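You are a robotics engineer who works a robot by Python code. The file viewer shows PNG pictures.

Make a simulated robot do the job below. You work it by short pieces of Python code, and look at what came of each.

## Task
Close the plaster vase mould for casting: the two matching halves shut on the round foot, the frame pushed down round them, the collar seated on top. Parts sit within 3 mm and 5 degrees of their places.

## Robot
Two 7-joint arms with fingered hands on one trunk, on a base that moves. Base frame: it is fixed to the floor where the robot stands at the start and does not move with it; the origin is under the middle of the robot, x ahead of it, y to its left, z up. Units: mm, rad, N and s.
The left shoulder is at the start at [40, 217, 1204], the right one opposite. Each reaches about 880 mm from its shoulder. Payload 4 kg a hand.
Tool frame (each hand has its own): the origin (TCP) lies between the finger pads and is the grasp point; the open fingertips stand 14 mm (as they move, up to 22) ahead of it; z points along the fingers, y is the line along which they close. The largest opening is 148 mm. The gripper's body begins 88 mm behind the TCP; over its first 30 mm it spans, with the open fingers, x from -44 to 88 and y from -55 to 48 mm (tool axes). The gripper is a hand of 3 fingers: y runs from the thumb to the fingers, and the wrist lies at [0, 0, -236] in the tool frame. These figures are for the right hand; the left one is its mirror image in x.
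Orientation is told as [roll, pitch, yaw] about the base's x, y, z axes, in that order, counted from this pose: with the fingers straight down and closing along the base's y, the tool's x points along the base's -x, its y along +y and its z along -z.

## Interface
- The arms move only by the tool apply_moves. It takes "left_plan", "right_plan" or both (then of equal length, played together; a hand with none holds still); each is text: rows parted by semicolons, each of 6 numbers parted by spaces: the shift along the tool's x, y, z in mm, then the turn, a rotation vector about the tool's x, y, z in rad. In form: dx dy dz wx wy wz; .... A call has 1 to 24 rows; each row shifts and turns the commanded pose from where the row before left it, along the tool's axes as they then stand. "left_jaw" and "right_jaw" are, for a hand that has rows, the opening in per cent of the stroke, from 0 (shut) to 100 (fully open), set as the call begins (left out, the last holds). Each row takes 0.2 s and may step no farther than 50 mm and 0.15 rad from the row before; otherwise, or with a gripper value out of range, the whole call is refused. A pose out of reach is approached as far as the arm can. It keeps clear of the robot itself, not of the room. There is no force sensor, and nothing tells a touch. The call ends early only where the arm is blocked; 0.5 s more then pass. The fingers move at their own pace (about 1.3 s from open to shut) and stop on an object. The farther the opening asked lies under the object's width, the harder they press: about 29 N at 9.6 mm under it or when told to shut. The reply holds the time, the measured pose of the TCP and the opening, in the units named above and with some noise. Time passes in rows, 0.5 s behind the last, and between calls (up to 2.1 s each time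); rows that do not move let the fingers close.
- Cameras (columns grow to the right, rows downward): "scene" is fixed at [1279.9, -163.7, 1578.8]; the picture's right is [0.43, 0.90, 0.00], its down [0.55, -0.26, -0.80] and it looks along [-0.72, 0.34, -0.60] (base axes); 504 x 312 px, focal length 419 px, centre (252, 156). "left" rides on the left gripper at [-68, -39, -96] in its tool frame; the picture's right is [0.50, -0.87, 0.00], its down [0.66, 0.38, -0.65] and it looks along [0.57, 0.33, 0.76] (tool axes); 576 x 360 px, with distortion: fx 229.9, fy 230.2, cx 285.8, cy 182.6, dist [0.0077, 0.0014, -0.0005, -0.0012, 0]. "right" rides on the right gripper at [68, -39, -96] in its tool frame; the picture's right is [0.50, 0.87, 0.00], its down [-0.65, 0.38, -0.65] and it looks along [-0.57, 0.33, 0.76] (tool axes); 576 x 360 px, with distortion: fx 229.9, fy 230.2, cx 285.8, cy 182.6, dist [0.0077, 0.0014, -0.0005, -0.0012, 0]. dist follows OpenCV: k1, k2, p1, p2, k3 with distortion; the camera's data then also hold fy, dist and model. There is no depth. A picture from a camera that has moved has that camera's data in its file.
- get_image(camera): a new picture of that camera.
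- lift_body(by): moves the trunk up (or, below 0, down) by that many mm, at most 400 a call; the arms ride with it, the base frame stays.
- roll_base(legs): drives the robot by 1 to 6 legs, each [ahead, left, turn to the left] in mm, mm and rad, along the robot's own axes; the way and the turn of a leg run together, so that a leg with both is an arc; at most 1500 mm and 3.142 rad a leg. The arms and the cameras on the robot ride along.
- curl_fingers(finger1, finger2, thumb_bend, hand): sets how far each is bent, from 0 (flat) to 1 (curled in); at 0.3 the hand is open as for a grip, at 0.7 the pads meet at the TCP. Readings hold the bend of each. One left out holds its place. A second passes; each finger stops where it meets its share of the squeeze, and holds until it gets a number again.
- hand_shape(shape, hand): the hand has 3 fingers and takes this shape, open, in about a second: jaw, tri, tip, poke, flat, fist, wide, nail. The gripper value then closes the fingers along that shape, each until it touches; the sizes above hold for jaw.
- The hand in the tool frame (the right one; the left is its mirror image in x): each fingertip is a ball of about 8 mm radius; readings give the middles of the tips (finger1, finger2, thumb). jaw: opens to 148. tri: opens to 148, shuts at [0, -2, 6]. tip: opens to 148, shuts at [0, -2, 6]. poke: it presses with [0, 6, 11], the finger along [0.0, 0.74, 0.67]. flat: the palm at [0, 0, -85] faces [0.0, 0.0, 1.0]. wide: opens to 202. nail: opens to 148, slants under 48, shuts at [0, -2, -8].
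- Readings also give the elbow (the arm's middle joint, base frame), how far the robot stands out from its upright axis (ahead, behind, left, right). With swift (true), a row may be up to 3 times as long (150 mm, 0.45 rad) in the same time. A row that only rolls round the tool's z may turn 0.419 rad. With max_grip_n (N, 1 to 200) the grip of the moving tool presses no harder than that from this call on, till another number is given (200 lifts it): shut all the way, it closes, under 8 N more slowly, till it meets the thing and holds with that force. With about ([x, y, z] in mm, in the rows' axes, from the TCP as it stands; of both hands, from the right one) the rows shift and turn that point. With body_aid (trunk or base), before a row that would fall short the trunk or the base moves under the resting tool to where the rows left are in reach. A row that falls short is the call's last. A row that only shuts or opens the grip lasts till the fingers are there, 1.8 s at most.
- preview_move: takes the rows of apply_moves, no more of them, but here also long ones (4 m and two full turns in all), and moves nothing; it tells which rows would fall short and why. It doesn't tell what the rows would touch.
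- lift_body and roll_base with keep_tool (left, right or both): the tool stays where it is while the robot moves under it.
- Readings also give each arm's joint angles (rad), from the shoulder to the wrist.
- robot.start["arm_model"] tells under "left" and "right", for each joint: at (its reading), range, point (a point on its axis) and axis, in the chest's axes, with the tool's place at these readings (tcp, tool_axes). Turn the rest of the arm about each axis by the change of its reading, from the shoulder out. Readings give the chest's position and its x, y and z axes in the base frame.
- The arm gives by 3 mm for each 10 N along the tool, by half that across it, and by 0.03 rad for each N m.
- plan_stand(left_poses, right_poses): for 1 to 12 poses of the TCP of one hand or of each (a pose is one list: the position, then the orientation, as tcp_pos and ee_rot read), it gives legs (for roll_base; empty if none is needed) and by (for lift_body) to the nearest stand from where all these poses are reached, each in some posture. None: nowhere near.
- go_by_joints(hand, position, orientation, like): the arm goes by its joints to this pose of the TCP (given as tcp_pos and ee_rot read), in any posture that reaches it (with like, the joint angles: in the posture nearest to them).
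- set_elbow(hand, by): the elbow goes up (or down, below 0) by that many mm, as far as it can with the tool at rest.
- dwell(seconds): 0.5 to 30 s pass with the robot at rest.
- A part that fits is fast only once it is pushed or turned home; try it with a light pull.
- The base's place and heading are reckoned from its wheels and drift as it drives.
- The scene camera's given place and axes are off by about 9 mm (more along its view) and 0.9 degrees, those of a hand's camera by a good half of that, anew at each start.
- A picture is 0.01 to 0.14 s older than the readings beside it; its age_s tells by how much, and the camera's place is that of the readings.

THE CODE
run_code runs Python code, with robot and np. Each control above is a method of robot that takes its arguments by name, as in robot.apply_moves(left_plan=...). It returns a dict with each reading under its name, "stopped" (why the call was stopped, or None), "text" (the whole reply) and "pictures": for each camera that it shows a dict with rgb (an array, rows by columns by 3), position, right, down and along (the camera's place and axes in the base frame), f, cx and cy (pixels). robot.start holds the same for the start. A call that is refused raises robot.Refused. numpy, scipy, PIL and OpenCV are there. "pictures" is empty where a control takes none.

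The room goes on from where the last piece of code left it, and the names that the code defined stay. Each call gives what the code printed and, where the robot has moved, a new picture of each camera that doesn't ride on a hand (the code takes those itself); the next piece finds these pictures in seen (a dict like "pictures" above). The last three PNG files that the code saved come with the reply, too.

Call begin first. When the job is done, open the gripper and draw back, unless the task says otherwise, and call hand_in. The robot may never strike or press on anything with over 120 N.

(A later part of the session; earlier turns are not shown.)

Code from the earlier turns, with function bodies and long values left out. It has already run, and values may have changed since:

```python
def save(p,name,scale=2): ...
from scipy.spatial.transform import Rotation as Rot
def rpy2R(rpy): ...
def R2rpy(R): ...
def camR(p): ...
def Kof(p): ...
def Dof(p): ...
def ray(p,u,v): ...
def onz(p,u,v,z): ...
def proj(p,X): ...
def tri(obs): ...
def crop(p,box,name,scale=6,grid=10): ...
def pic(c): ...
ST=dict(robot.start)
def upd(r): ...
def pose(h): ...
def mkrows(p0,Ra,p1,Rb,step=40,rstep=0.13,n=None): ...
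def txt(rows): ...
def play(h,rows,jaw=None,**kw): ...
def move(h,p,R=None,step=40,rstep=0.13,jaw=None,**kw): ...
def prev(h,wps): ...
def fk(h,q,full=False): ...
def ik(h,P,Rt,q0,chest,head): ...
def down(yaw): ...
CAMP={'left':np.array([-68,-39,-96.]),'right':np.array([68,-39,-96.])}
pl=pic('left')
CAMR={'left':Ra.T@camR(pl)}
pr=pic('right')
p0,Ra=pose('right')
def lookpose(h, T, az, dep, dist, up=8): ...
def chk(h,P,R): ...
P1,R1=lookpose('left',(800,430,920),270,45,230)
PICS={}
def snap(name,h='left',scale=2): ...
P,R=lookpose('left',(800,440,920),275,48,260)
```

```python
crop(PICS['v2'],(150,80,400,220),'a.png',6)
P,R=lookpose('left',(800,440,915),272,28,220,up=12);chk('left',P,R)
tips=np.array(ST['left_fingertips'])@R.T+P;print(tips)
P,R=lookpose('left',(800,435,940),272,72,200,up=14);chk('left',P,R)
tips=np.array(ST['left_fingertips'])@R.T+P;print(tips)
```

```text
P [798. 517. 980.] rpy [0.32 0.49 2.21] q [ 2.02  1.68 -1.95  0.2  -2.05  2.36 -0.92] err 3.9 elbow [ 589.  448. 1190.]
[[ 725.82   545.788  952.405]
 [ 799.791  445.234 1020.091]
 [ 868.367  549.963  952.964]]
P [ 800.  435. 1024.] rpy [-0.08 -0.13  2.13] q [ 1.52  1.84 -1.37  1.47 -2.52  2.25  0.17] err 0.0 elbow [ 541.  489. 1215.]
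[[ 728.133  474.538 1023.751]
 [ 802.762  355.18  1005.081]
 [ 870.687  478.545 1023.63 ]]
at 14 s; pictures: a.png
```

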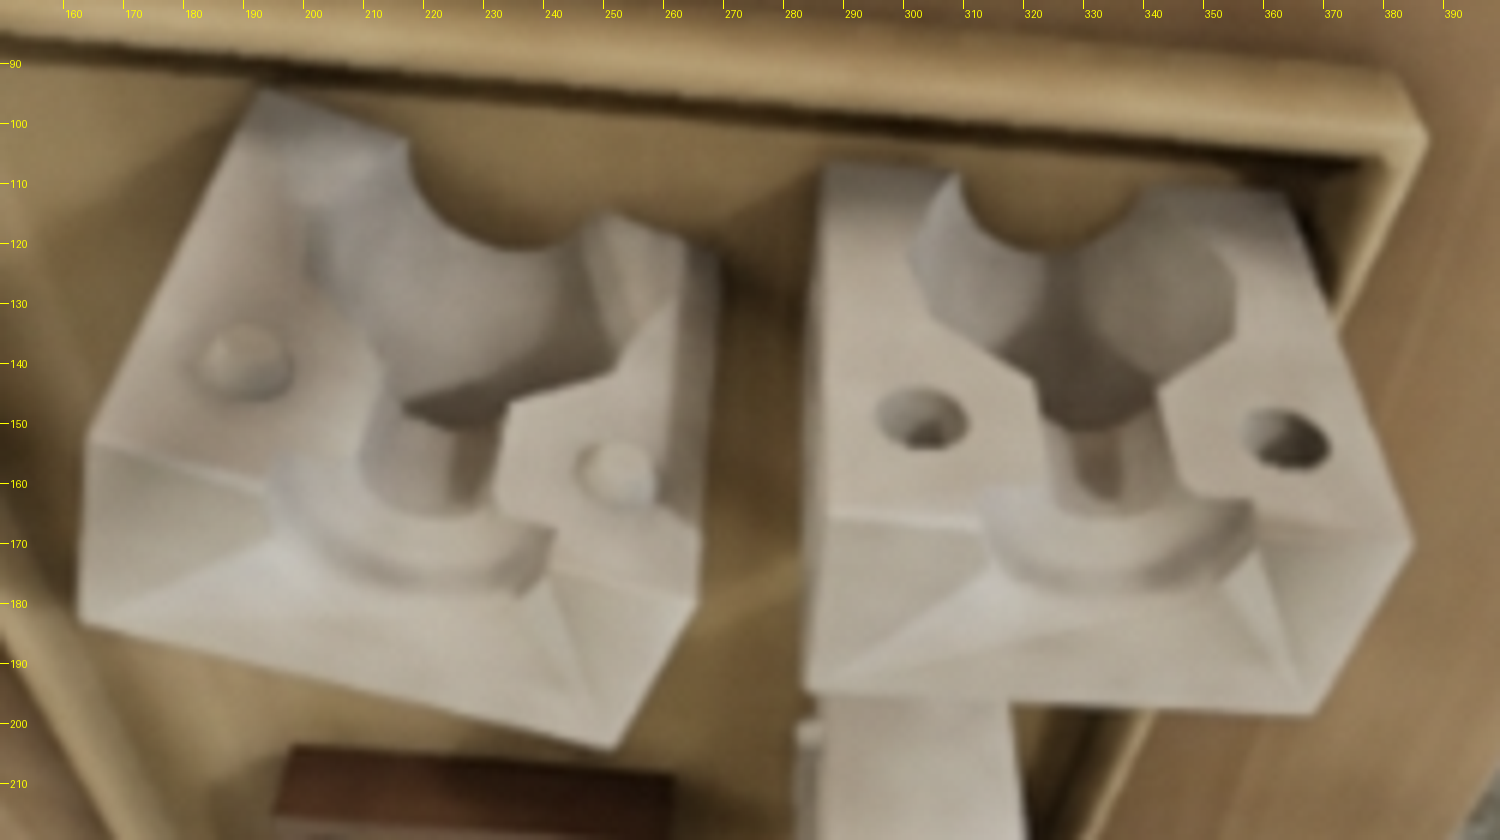

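```python
P,R=lookpose('left',(800,435,940),272,72,215,up=14)
move('left',P,R);robot.dwell(seconds=0.5);snap('v3')
P,R=lookpose('left',(800,435,930),225,50,230,up=12);chk('left',P,R)
print(np.array(ST['left_fingertips'])@R.T+P)
```

```text
left at [ 801.8  442.3 1036.9] rpy [-0.075, -0.139, 2.133] err [ 1.6  2.4 -1.2] rot err 0.006 w 148.2
P [ 838.  473. 1027.] rpy [0.1  0.17 1.32] q [ 1.39  1.6  -1.11  0.65 -2.64  2.46 -1.35] err 0.1 elbow [ 605.  430. 1216.]
[[ 815.838  550.459 1012.916]
 [ 780.124  415.16  1037.061]
 [ 916.002  448.947 1013.134]]
at 16 s; pictures: scene, v3.png
```

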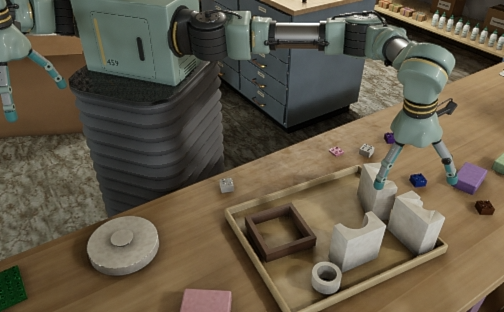

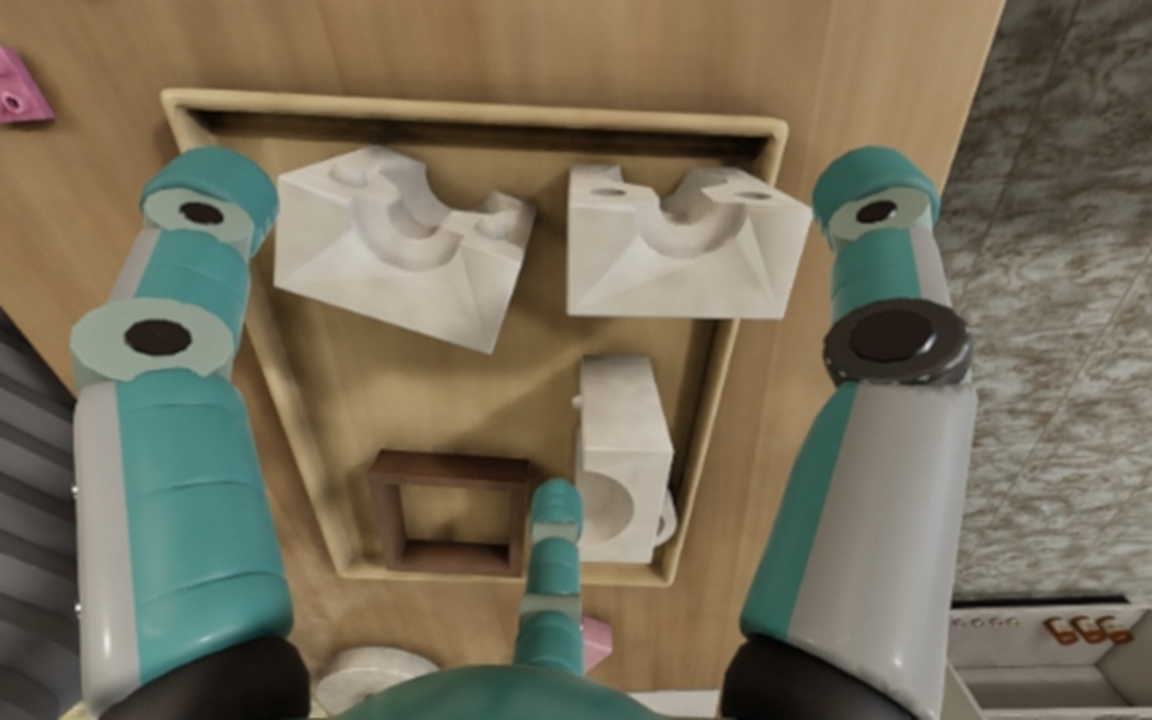

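```python
def settle(): upd(robot.dwell(seconds=0.5))
P,R=lookpose('left',(790,435,930),215,55,250,up=12);chk('left',P,R)
move('left',P,R);settle();snap('v4')
P,R=lookpose('left',(790,435,930),325,50,250,up=12);chk('left',P,R)
move('left',(790,450,1060),down(2.2))
move('left',P,R);settle();snap('v5')
```

```text
P [ 836.  467. 1048.] rpy [0.05 0.09 1.14] q [ 1.18  1.69 -0.95  0.87 -2.52  2.38 -1.32] err 0.0 elbow [ 585.  450. 1228.]
left at [ 837.   462.7 1049.9] rpy [0.055, 0.096, 1.133] err [ 0.6 -4.3  2. ] rot err 0.004 w 148.2
P [ 736.  473. 1043.] rpy [0.1  0.17 3.06] q [ 2.09  2.13 -1.43  1.64 -2.85  2.63  0.65] err 0.0 elbow [ 463.  521. 1125.]
left at [ 789.6  451.6 1058.9] rpy [-0.01, -0.002, 2.2] err [-0.4  1.6 -1.1] rot err 0.010 w 148.2
left at [ 734.7  472.7 1041.9] rpy [0.108, 0.165, 3.062] err [-1.1 -0.7 -0.7] rot err 0.010 w 148.2
at 23 s; pictures: scene, v4.png, v5.png
```

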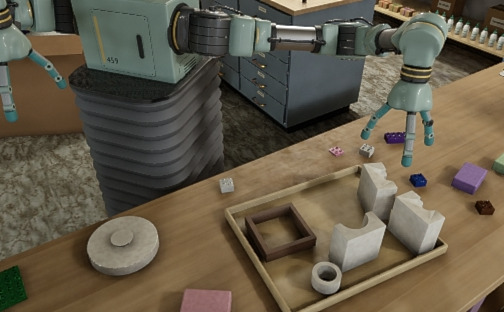

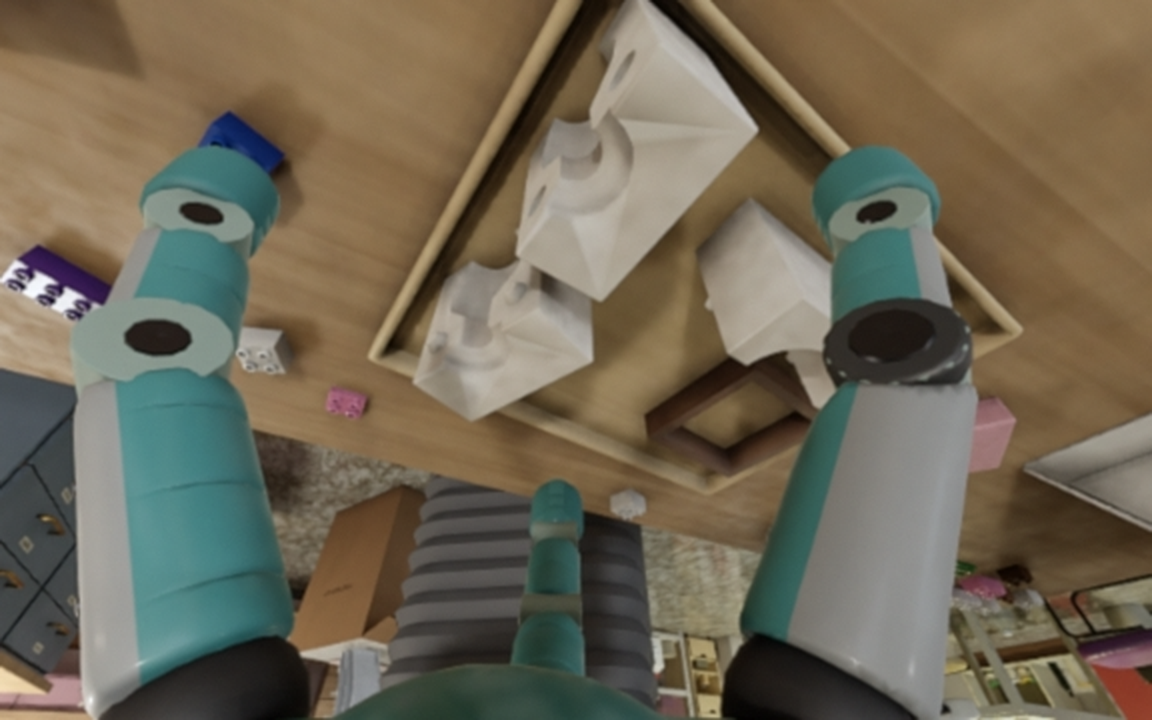

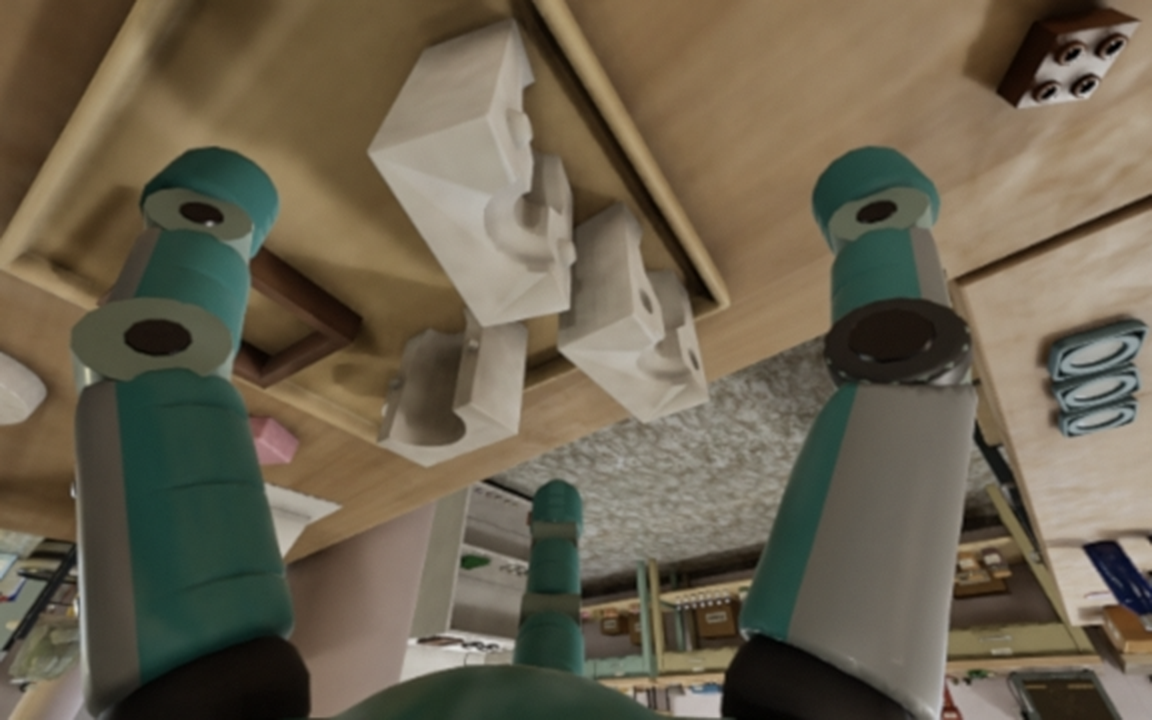

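```python
move('left',(760,330,1080),down(1.5))
move('left',(780,150,1080),down(-0.6))
P,R=lookpose('left',(868,196,870),85,35,200,up=12);chk('left',P,R)
print(np.array(ST['left_fingertips'])@R.T+P)
P,R=lookpose('left',(868,196,870),85,45,220,up=12);chk('left',P,R)
print(np.array(ST['left_fingertips'])@R.T+P)
P,R=lookpose('left',(790,180,880),90,70,270,up=12);chk('left',P,R)
print(np.array(ST['left_fingertips'])@R.T+P)
move('left',P,R);settle();snap('v6')
```

```text
left at [ 760.6  329.  1080.8] rpy [-0.003, -0.004, 1.5] err [ 0.6 -1.   0.8] rot err 0.005 w 148.2
left at [ 782.2  149.  1081. ] rpy [-0.003, 0.001, -0.603] err [ 2.2 -1.   1. ] rot err 0.004 w 148.2
P [863. 144. 933.] rpy [ 0.24  0.39 -1.09] q [ 1.28  1.08 -1.36  1.31 -2.85  2.37 -2.6 ] err 0.0 elbow [ 685.  262. 1169.]
[[930.631 103.627 908.854]
 [870.117 219.898 963.474]
 [788.642 116.916 909.311]]
P [863. 141. 955.] rpy [ 0.14  0.24 -1.12] q [ 1.24  1.16 -1.2   1.36 -2.74  2.31 -2.6 ] err 0.0 elbow [ 678.  291. 1174.]
[[930.101  97.57  937.438]
 [870.267 221.617 972.03 ]
 [788.118 110.925 937.738]]
P [ 790.  149. 1027.] rpy [-0.08 -0.13 -1.04] q [ 1.11  1.52 -0.95  1.76 -2.12  1.95 -2.21] err 0.0 elbow [ 624.  406. 1215.]
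[[ 860.443  107.436 1027.257]
 [ 790.026  229.326 1008.587]
 [ 717.837  108.406 1027.136]]
left at [ 790.6  149.6 1027. ] rpy [-0.074, -0.134, -1.037] err [ 1.   0.4 -0.3] rot err 0.007 w 148.2
at 32 s; pictures: scene, v6.png
```

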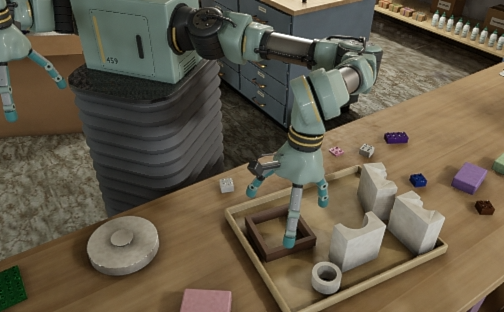

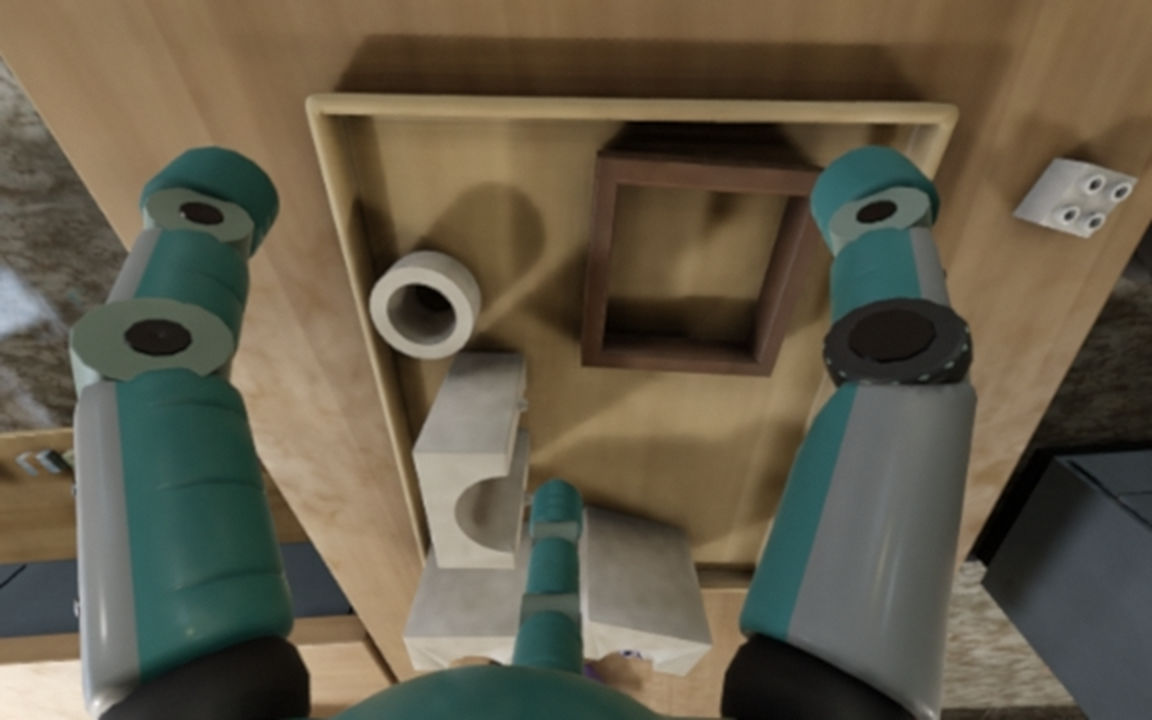

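```python
P,R=lookpose('left',(850,196,870),85,33,290,up=12);chk('left',P,R)
print(np.array(ST['left_fingertips'])@R.T+P)
move('left',(P[0],P[1],1040),R)
move('left',P,R);settle();snap('v7')
crop(PICS['v7'],(180,60,400,220),'a.png',6)
```

```text
P [838.  67. 980.] rpy [ 0.26  0.42 -1.08] q [ 1.6   0.92 -1.71  1.29 -2.69  2.44 -2.5 ] err 0.0 elbow [ 695.  200. 1215.]
[[ 905.939   27.135  954.827]
 [ 845.253  141.441 1013.272]
 [ 763.948   40.409  955.314]]
left at [ 837.3   69.  1040.9] rpy [0.261, 0.417, -1.08] err [-1.   2.5  0.9] rot err 0.004 w 148.2
left at [836.2  65.6 979.3] rpy [0.264, 0.422, -1.081] err [-2.1 -0.9 -0.7] rot err 0.003 w 148.2
at 35 s; pictures: scene, v7.png, a.png
```

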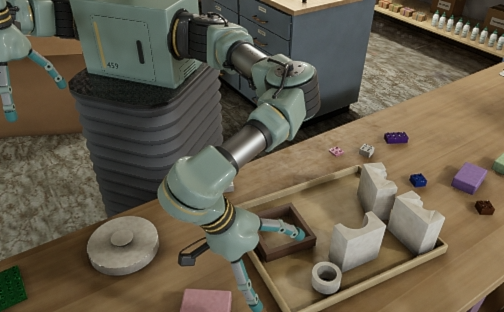

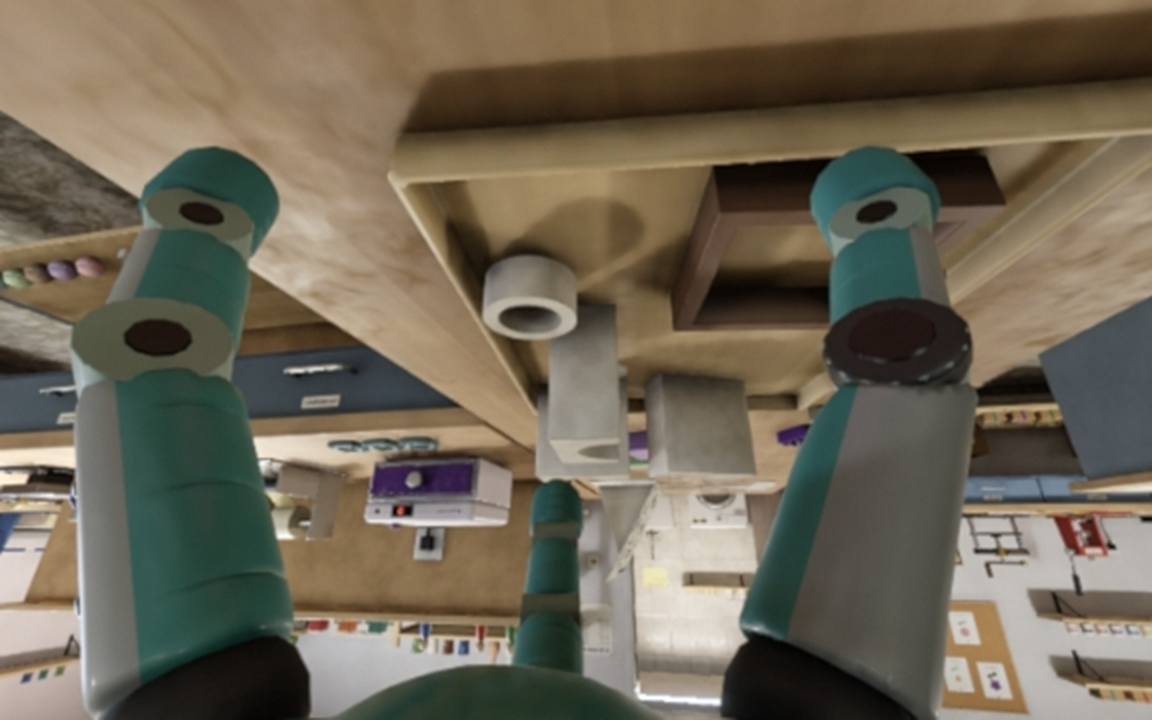

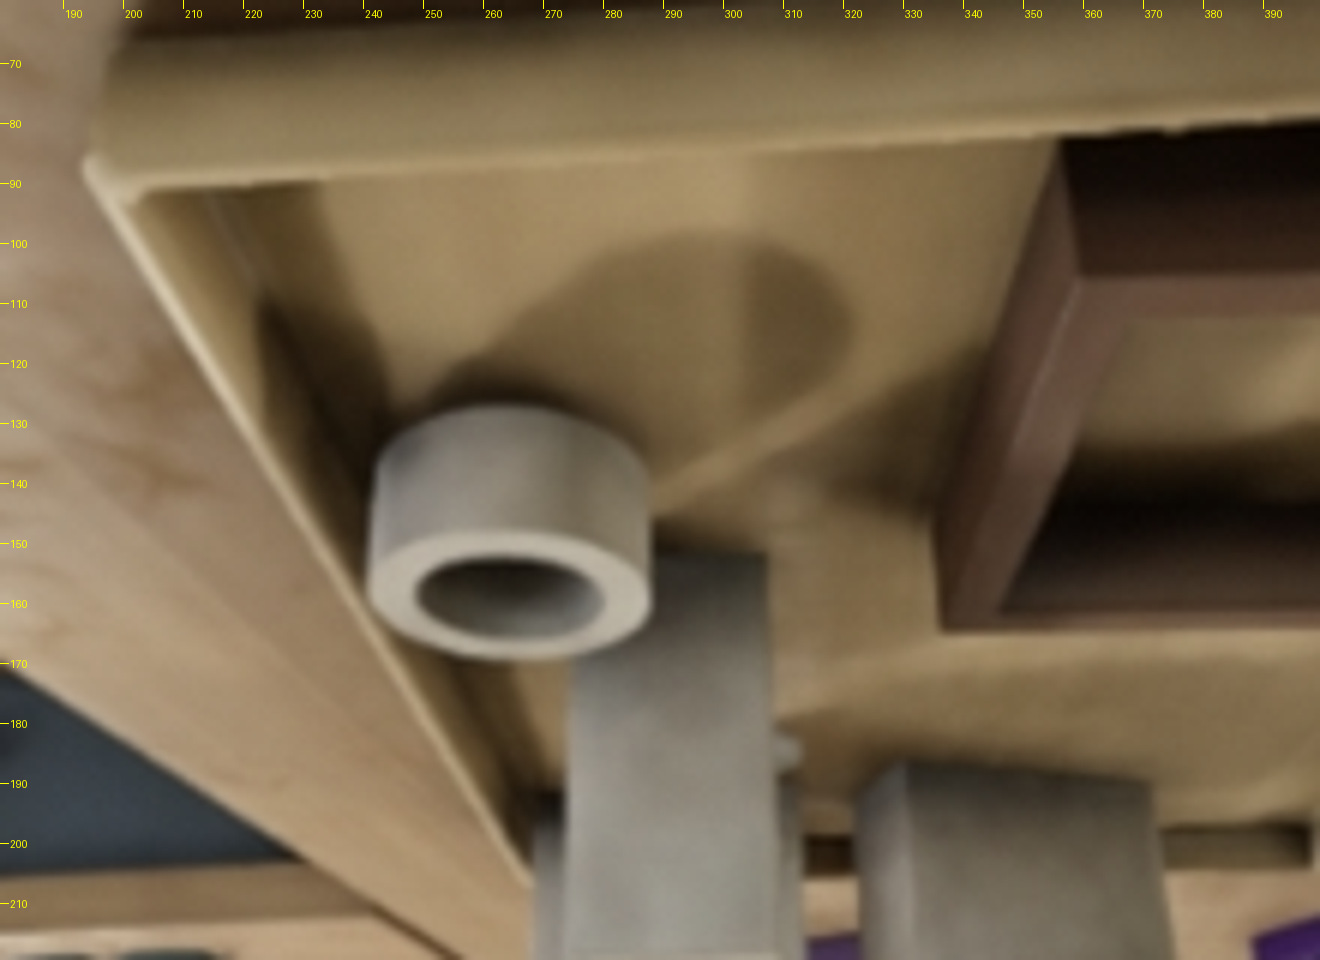

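```python
move('left',(780,60,1060),down(-0.8))
F=(601,-153,880)
P,R=lookpose('left',F,90,60,230,up=12);chk('left',P,R)
move('left',(P[0],P[1],1060),R)
move('left',P,R);settle();snap('f1')
P,R=lookpose('left',F,200,55,230,up=12);chk('left',P,R)
move('left',P,R);settle();snap('f2')
P,R=lookpose('left',F,270,35,230,up=12);chk('left',P,R)
print(np.array(ST['left_fingertips'])@R.T+P)
move('left',P,R);settle();snap('f3')
```

```text
left at [ 781.2   58.8 1061.6] rpy [-0.001, 0.001, -0.797] err [ 1.2 -1.2  1.6] rot err 0.003 w 148.2
P [ 601. -189.  985.] rpy [ 0.01  0.02 -1.05] q [ 1.47  0.57 -1.37  1.73 -2.38  2.18 -1.43] err 0.0 elbow [ 675.   72. 1178.]
left at [ 599.7 -186.1 1059.7] rpy [0.012, 0.015, -1.05] err [-0.9  2.8 -0.3] rot err 0.003 w 148.2
left at [ 600.2 -191.1  985.7] rpy [0.012, 0.015, -1.05] err [-0.4 -2.2  0.6] rot err 0.003 w 148.2
P [ 643. -138.  982.] rpy [0.05 0.09 0.87] q [ 1.17  0.68 -0.92  1.75 -2.73  2.52  0.06] err 0.0 elbow [ 676.  129. 1110.]
left at [ 641.3 -137.1  980.7] rpy [0.056, 0.096, 0.875] err [-2.1  0.9 -0.9] rot err 0.004 w 148.2
P [601. -76. 960.] rpy [0.24 0.39 2.14] q [ 0.51  0.76 -0.26  2.34 -2.85  2.35  1.37] err 0.0 elbow [617. 242. 993.]
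[[ 530.557  -41.862  936.061]
 [ 600.974 -152.417  990.682]
 [ 673.163  -42.726  936.519]]
left at [603.9 -75.6 960.1] rpy [0.237, 0.389, 2.147] err [2.5 0.4 0. ] rot err 0.009 w 148.2
at 48 s; pictures: scene, f1.png, f2.png, f3.png
```

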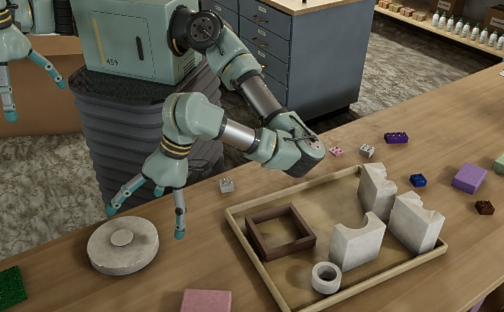

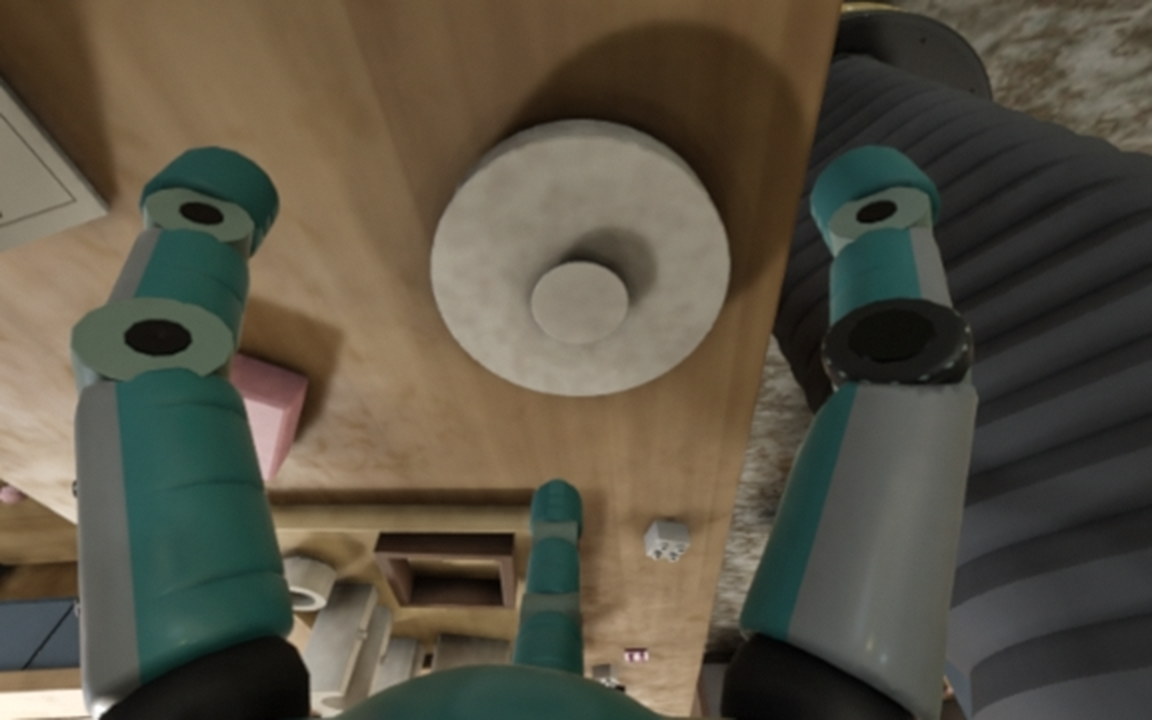

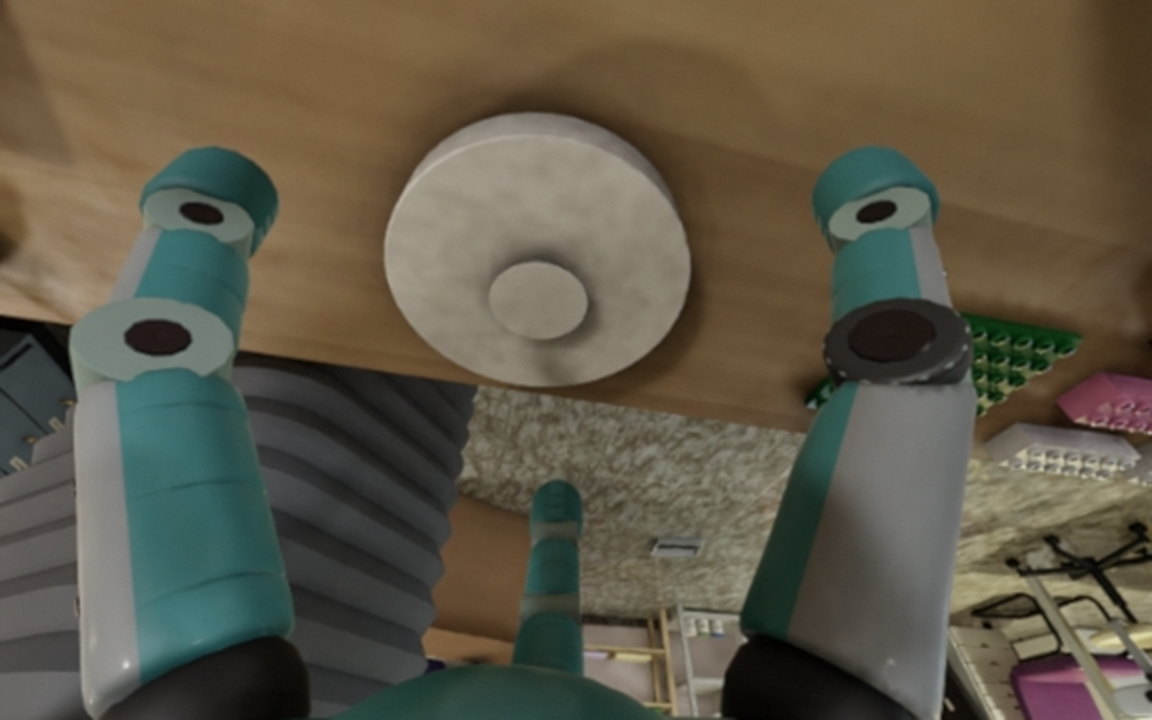

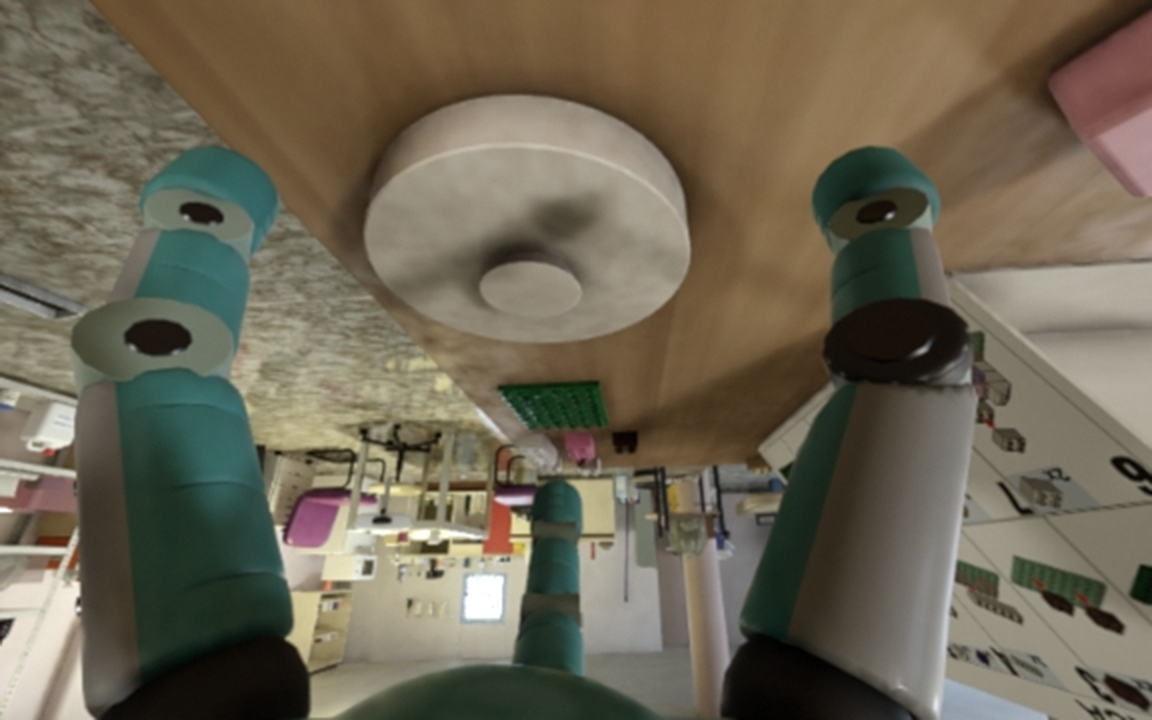

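```python
print(ST['left_elbow'],ST['left_joint angles'])
move('left',(603,-76,1060))
print(ST['left_elbow'],ST['left_joint angles'])
move('left',(620,-60,1080),down(1.0))
print(ST['left_elbow'],ST['left_joint angles'])
crop(PICS['f3'],(170,35,360,185),'a.png',7)
crop(PICS['f1'],(205,50,375,205),'b.png',7)
```

```text
[638.4, 263.0, 1031.8] [0.62, 0.908, -0.433, 2.346, -2.634, 2.1, 1.63]
left at [ 601.8  -75.9 1056.7] rpy [0.237, 0.387, 2.147] err [-1.2  0.1 -3.3] rot err 0.002 w 148.2
[673.6, 233.0, 1093.8] [0.967, 0.918, -0.466, 2.334, -2.501, 2.323, 1.642]
left at [ 619.1  -60.4 1082.7] rpy [0.004, 0.002, 0.998] err [-0.9 -0.4  2.7] rot err 0.005 w 148.2
[692.0, 192.8, 1222.3] [1.588, 0.899, -1.187, 2.046, -2.332, 2.468, 0.461]
at 52 s; pictures: scene, a.png, b.png
```

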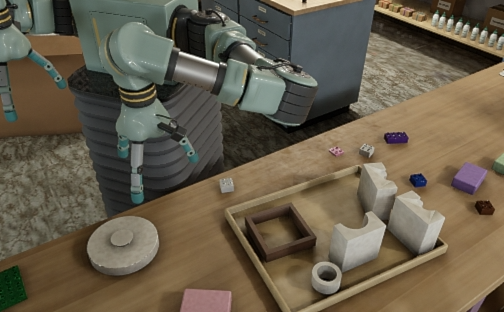

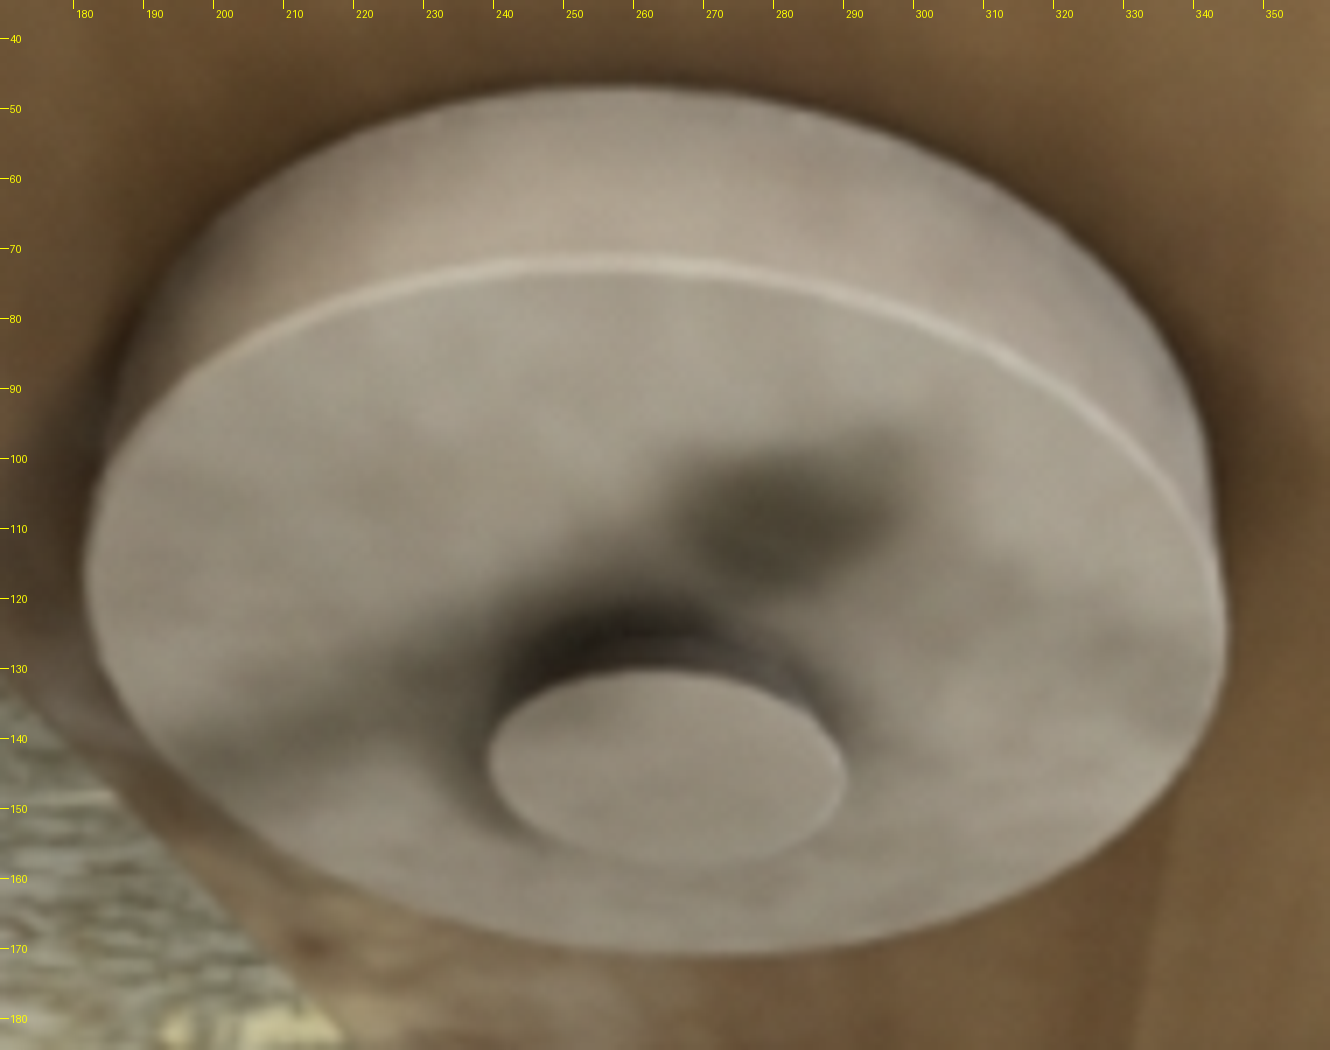

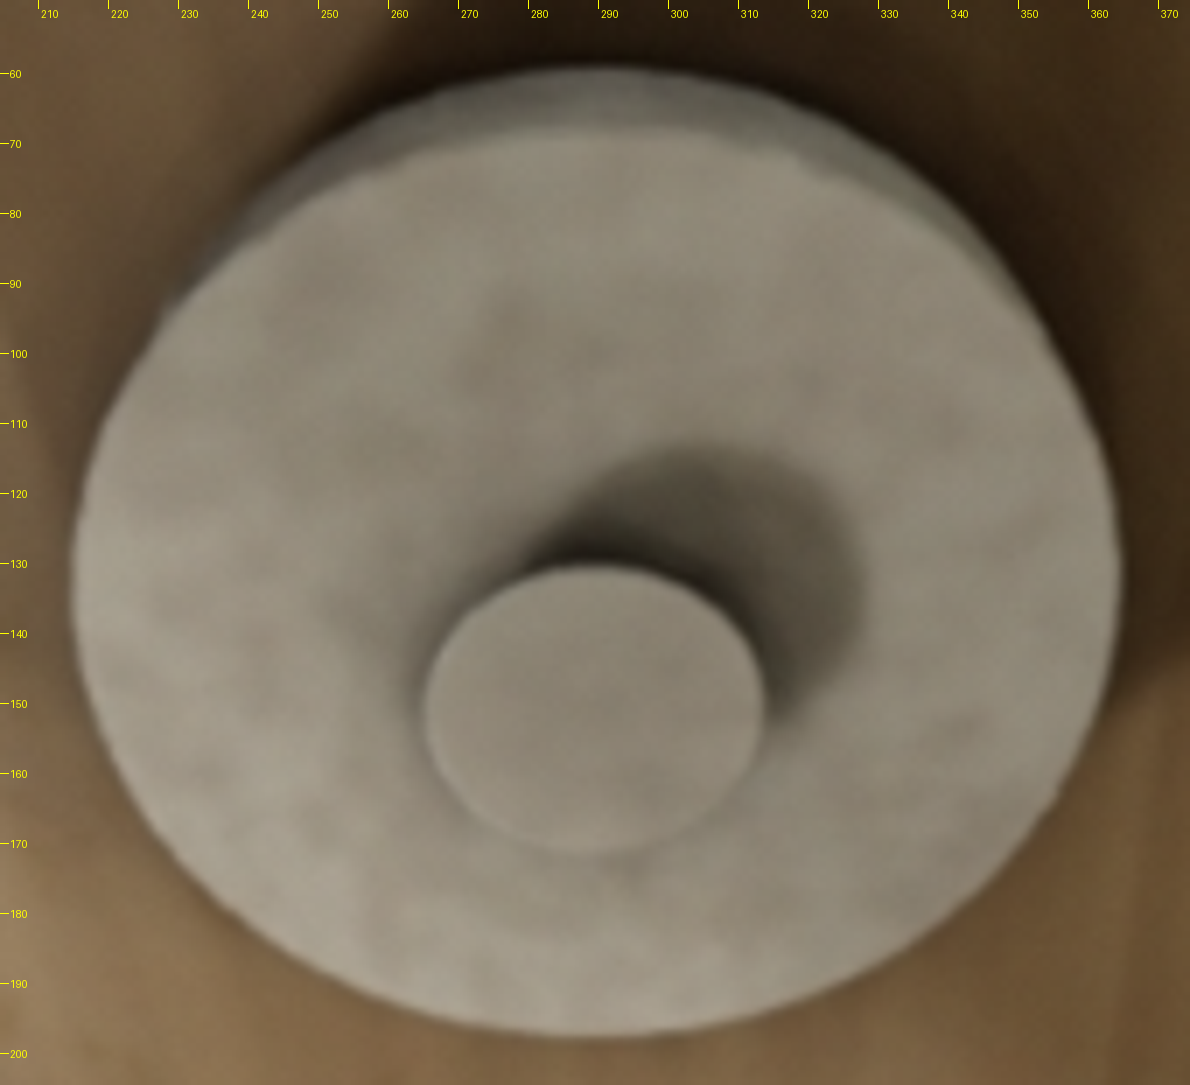

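```python
for n,p in PICS.items():
    p0,Ra=p['tcp']
    print(n,(Ra.T@(p['position']-p0)).round(1),Rot.from_matrix(CAMR['left'].T@Ra.T@camR(p)).as_rotvec().round(4))
for i in range(5):
    p=pic('left');settle();print(p['position'],p['along'],p['right'],ST['left_tcp_pos'],ST['left_ee_rot'])
crop(PICS['v3'],(125,35,415,195),'a.png',6)
crop(PICS['v4'],(175,0,420,220),'b.png',6)
crop(PICS['v5'],(170,0,380,240),'c.png',6)
```

```text
v1 [-67.8 -38.  -94.9] [ 0.    -0.    -0.001]
v2 [-68.5 -39.6 -95.5] [ 0.001 -0.002  0.001]
v3 [-66.6 -37.8 -97.3] [-0.001  0.     0.001]
v4 [-68.6 -38.7 -95.7] [ 0.002 -0.002 -0.002]
v5 [-67.  -38.4 -97.6] [-0.    -0.001  0.001]
v6 [-66.9 -40.1 -96.1] [-0.001 -0.001 -0.   ]
v7 [-67.1 -38.6 -95.8] [ 0.001 -0.001 -0.001]
f1 [-67.4 -39.3 -95.5] [-0.    -0.001 -0.001]
f2 [-69.8 -38.1 -96.6] [ 0.001  0.002 -0.001]
f3 [-68.4 -39.4 -96.1] [ 0.002 -0.004 -0.002]
[ 688.3  -24.  1180. ] [-0.584 -0.298 -0.755] [ 0.459 -0.888 -0.004] [619.2, -60.3, 1082.8] [0.004, 0.003, 1.0]
[ 687.7  -23.2 1178. ] [-0.584 -0.302 -0.753] [ 0.459 -0.888 -0.   ] [619.3, -60.2, 1082.7] [0.003, 0.003, 1.001]
[ 687.7  -23.  1177.9] [-0.584 -0.302 -0.753] [ 0.46  -0.888 -0.   ] [619.3, -60.2, 1082.7] [0.003, 0.003, 1.001]
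[ 687.7  -23.  1177.9] [-0.584 -0.302 -0.753] [ 0.46  -0.888 -0.   ] [619.3, -60.2, 1082.7] [0.003, 0.003, 1.001]
[ 687.7  -23.  1177.9] [-0.584 -0.302 -0.753] [ 0.46  -0.888 -0.   ] [619.3, -60.2, 1082.7] [0.003, 0.003, 1.001]
at 55 s; pictures: scene, a.png, b.png, c.png
```

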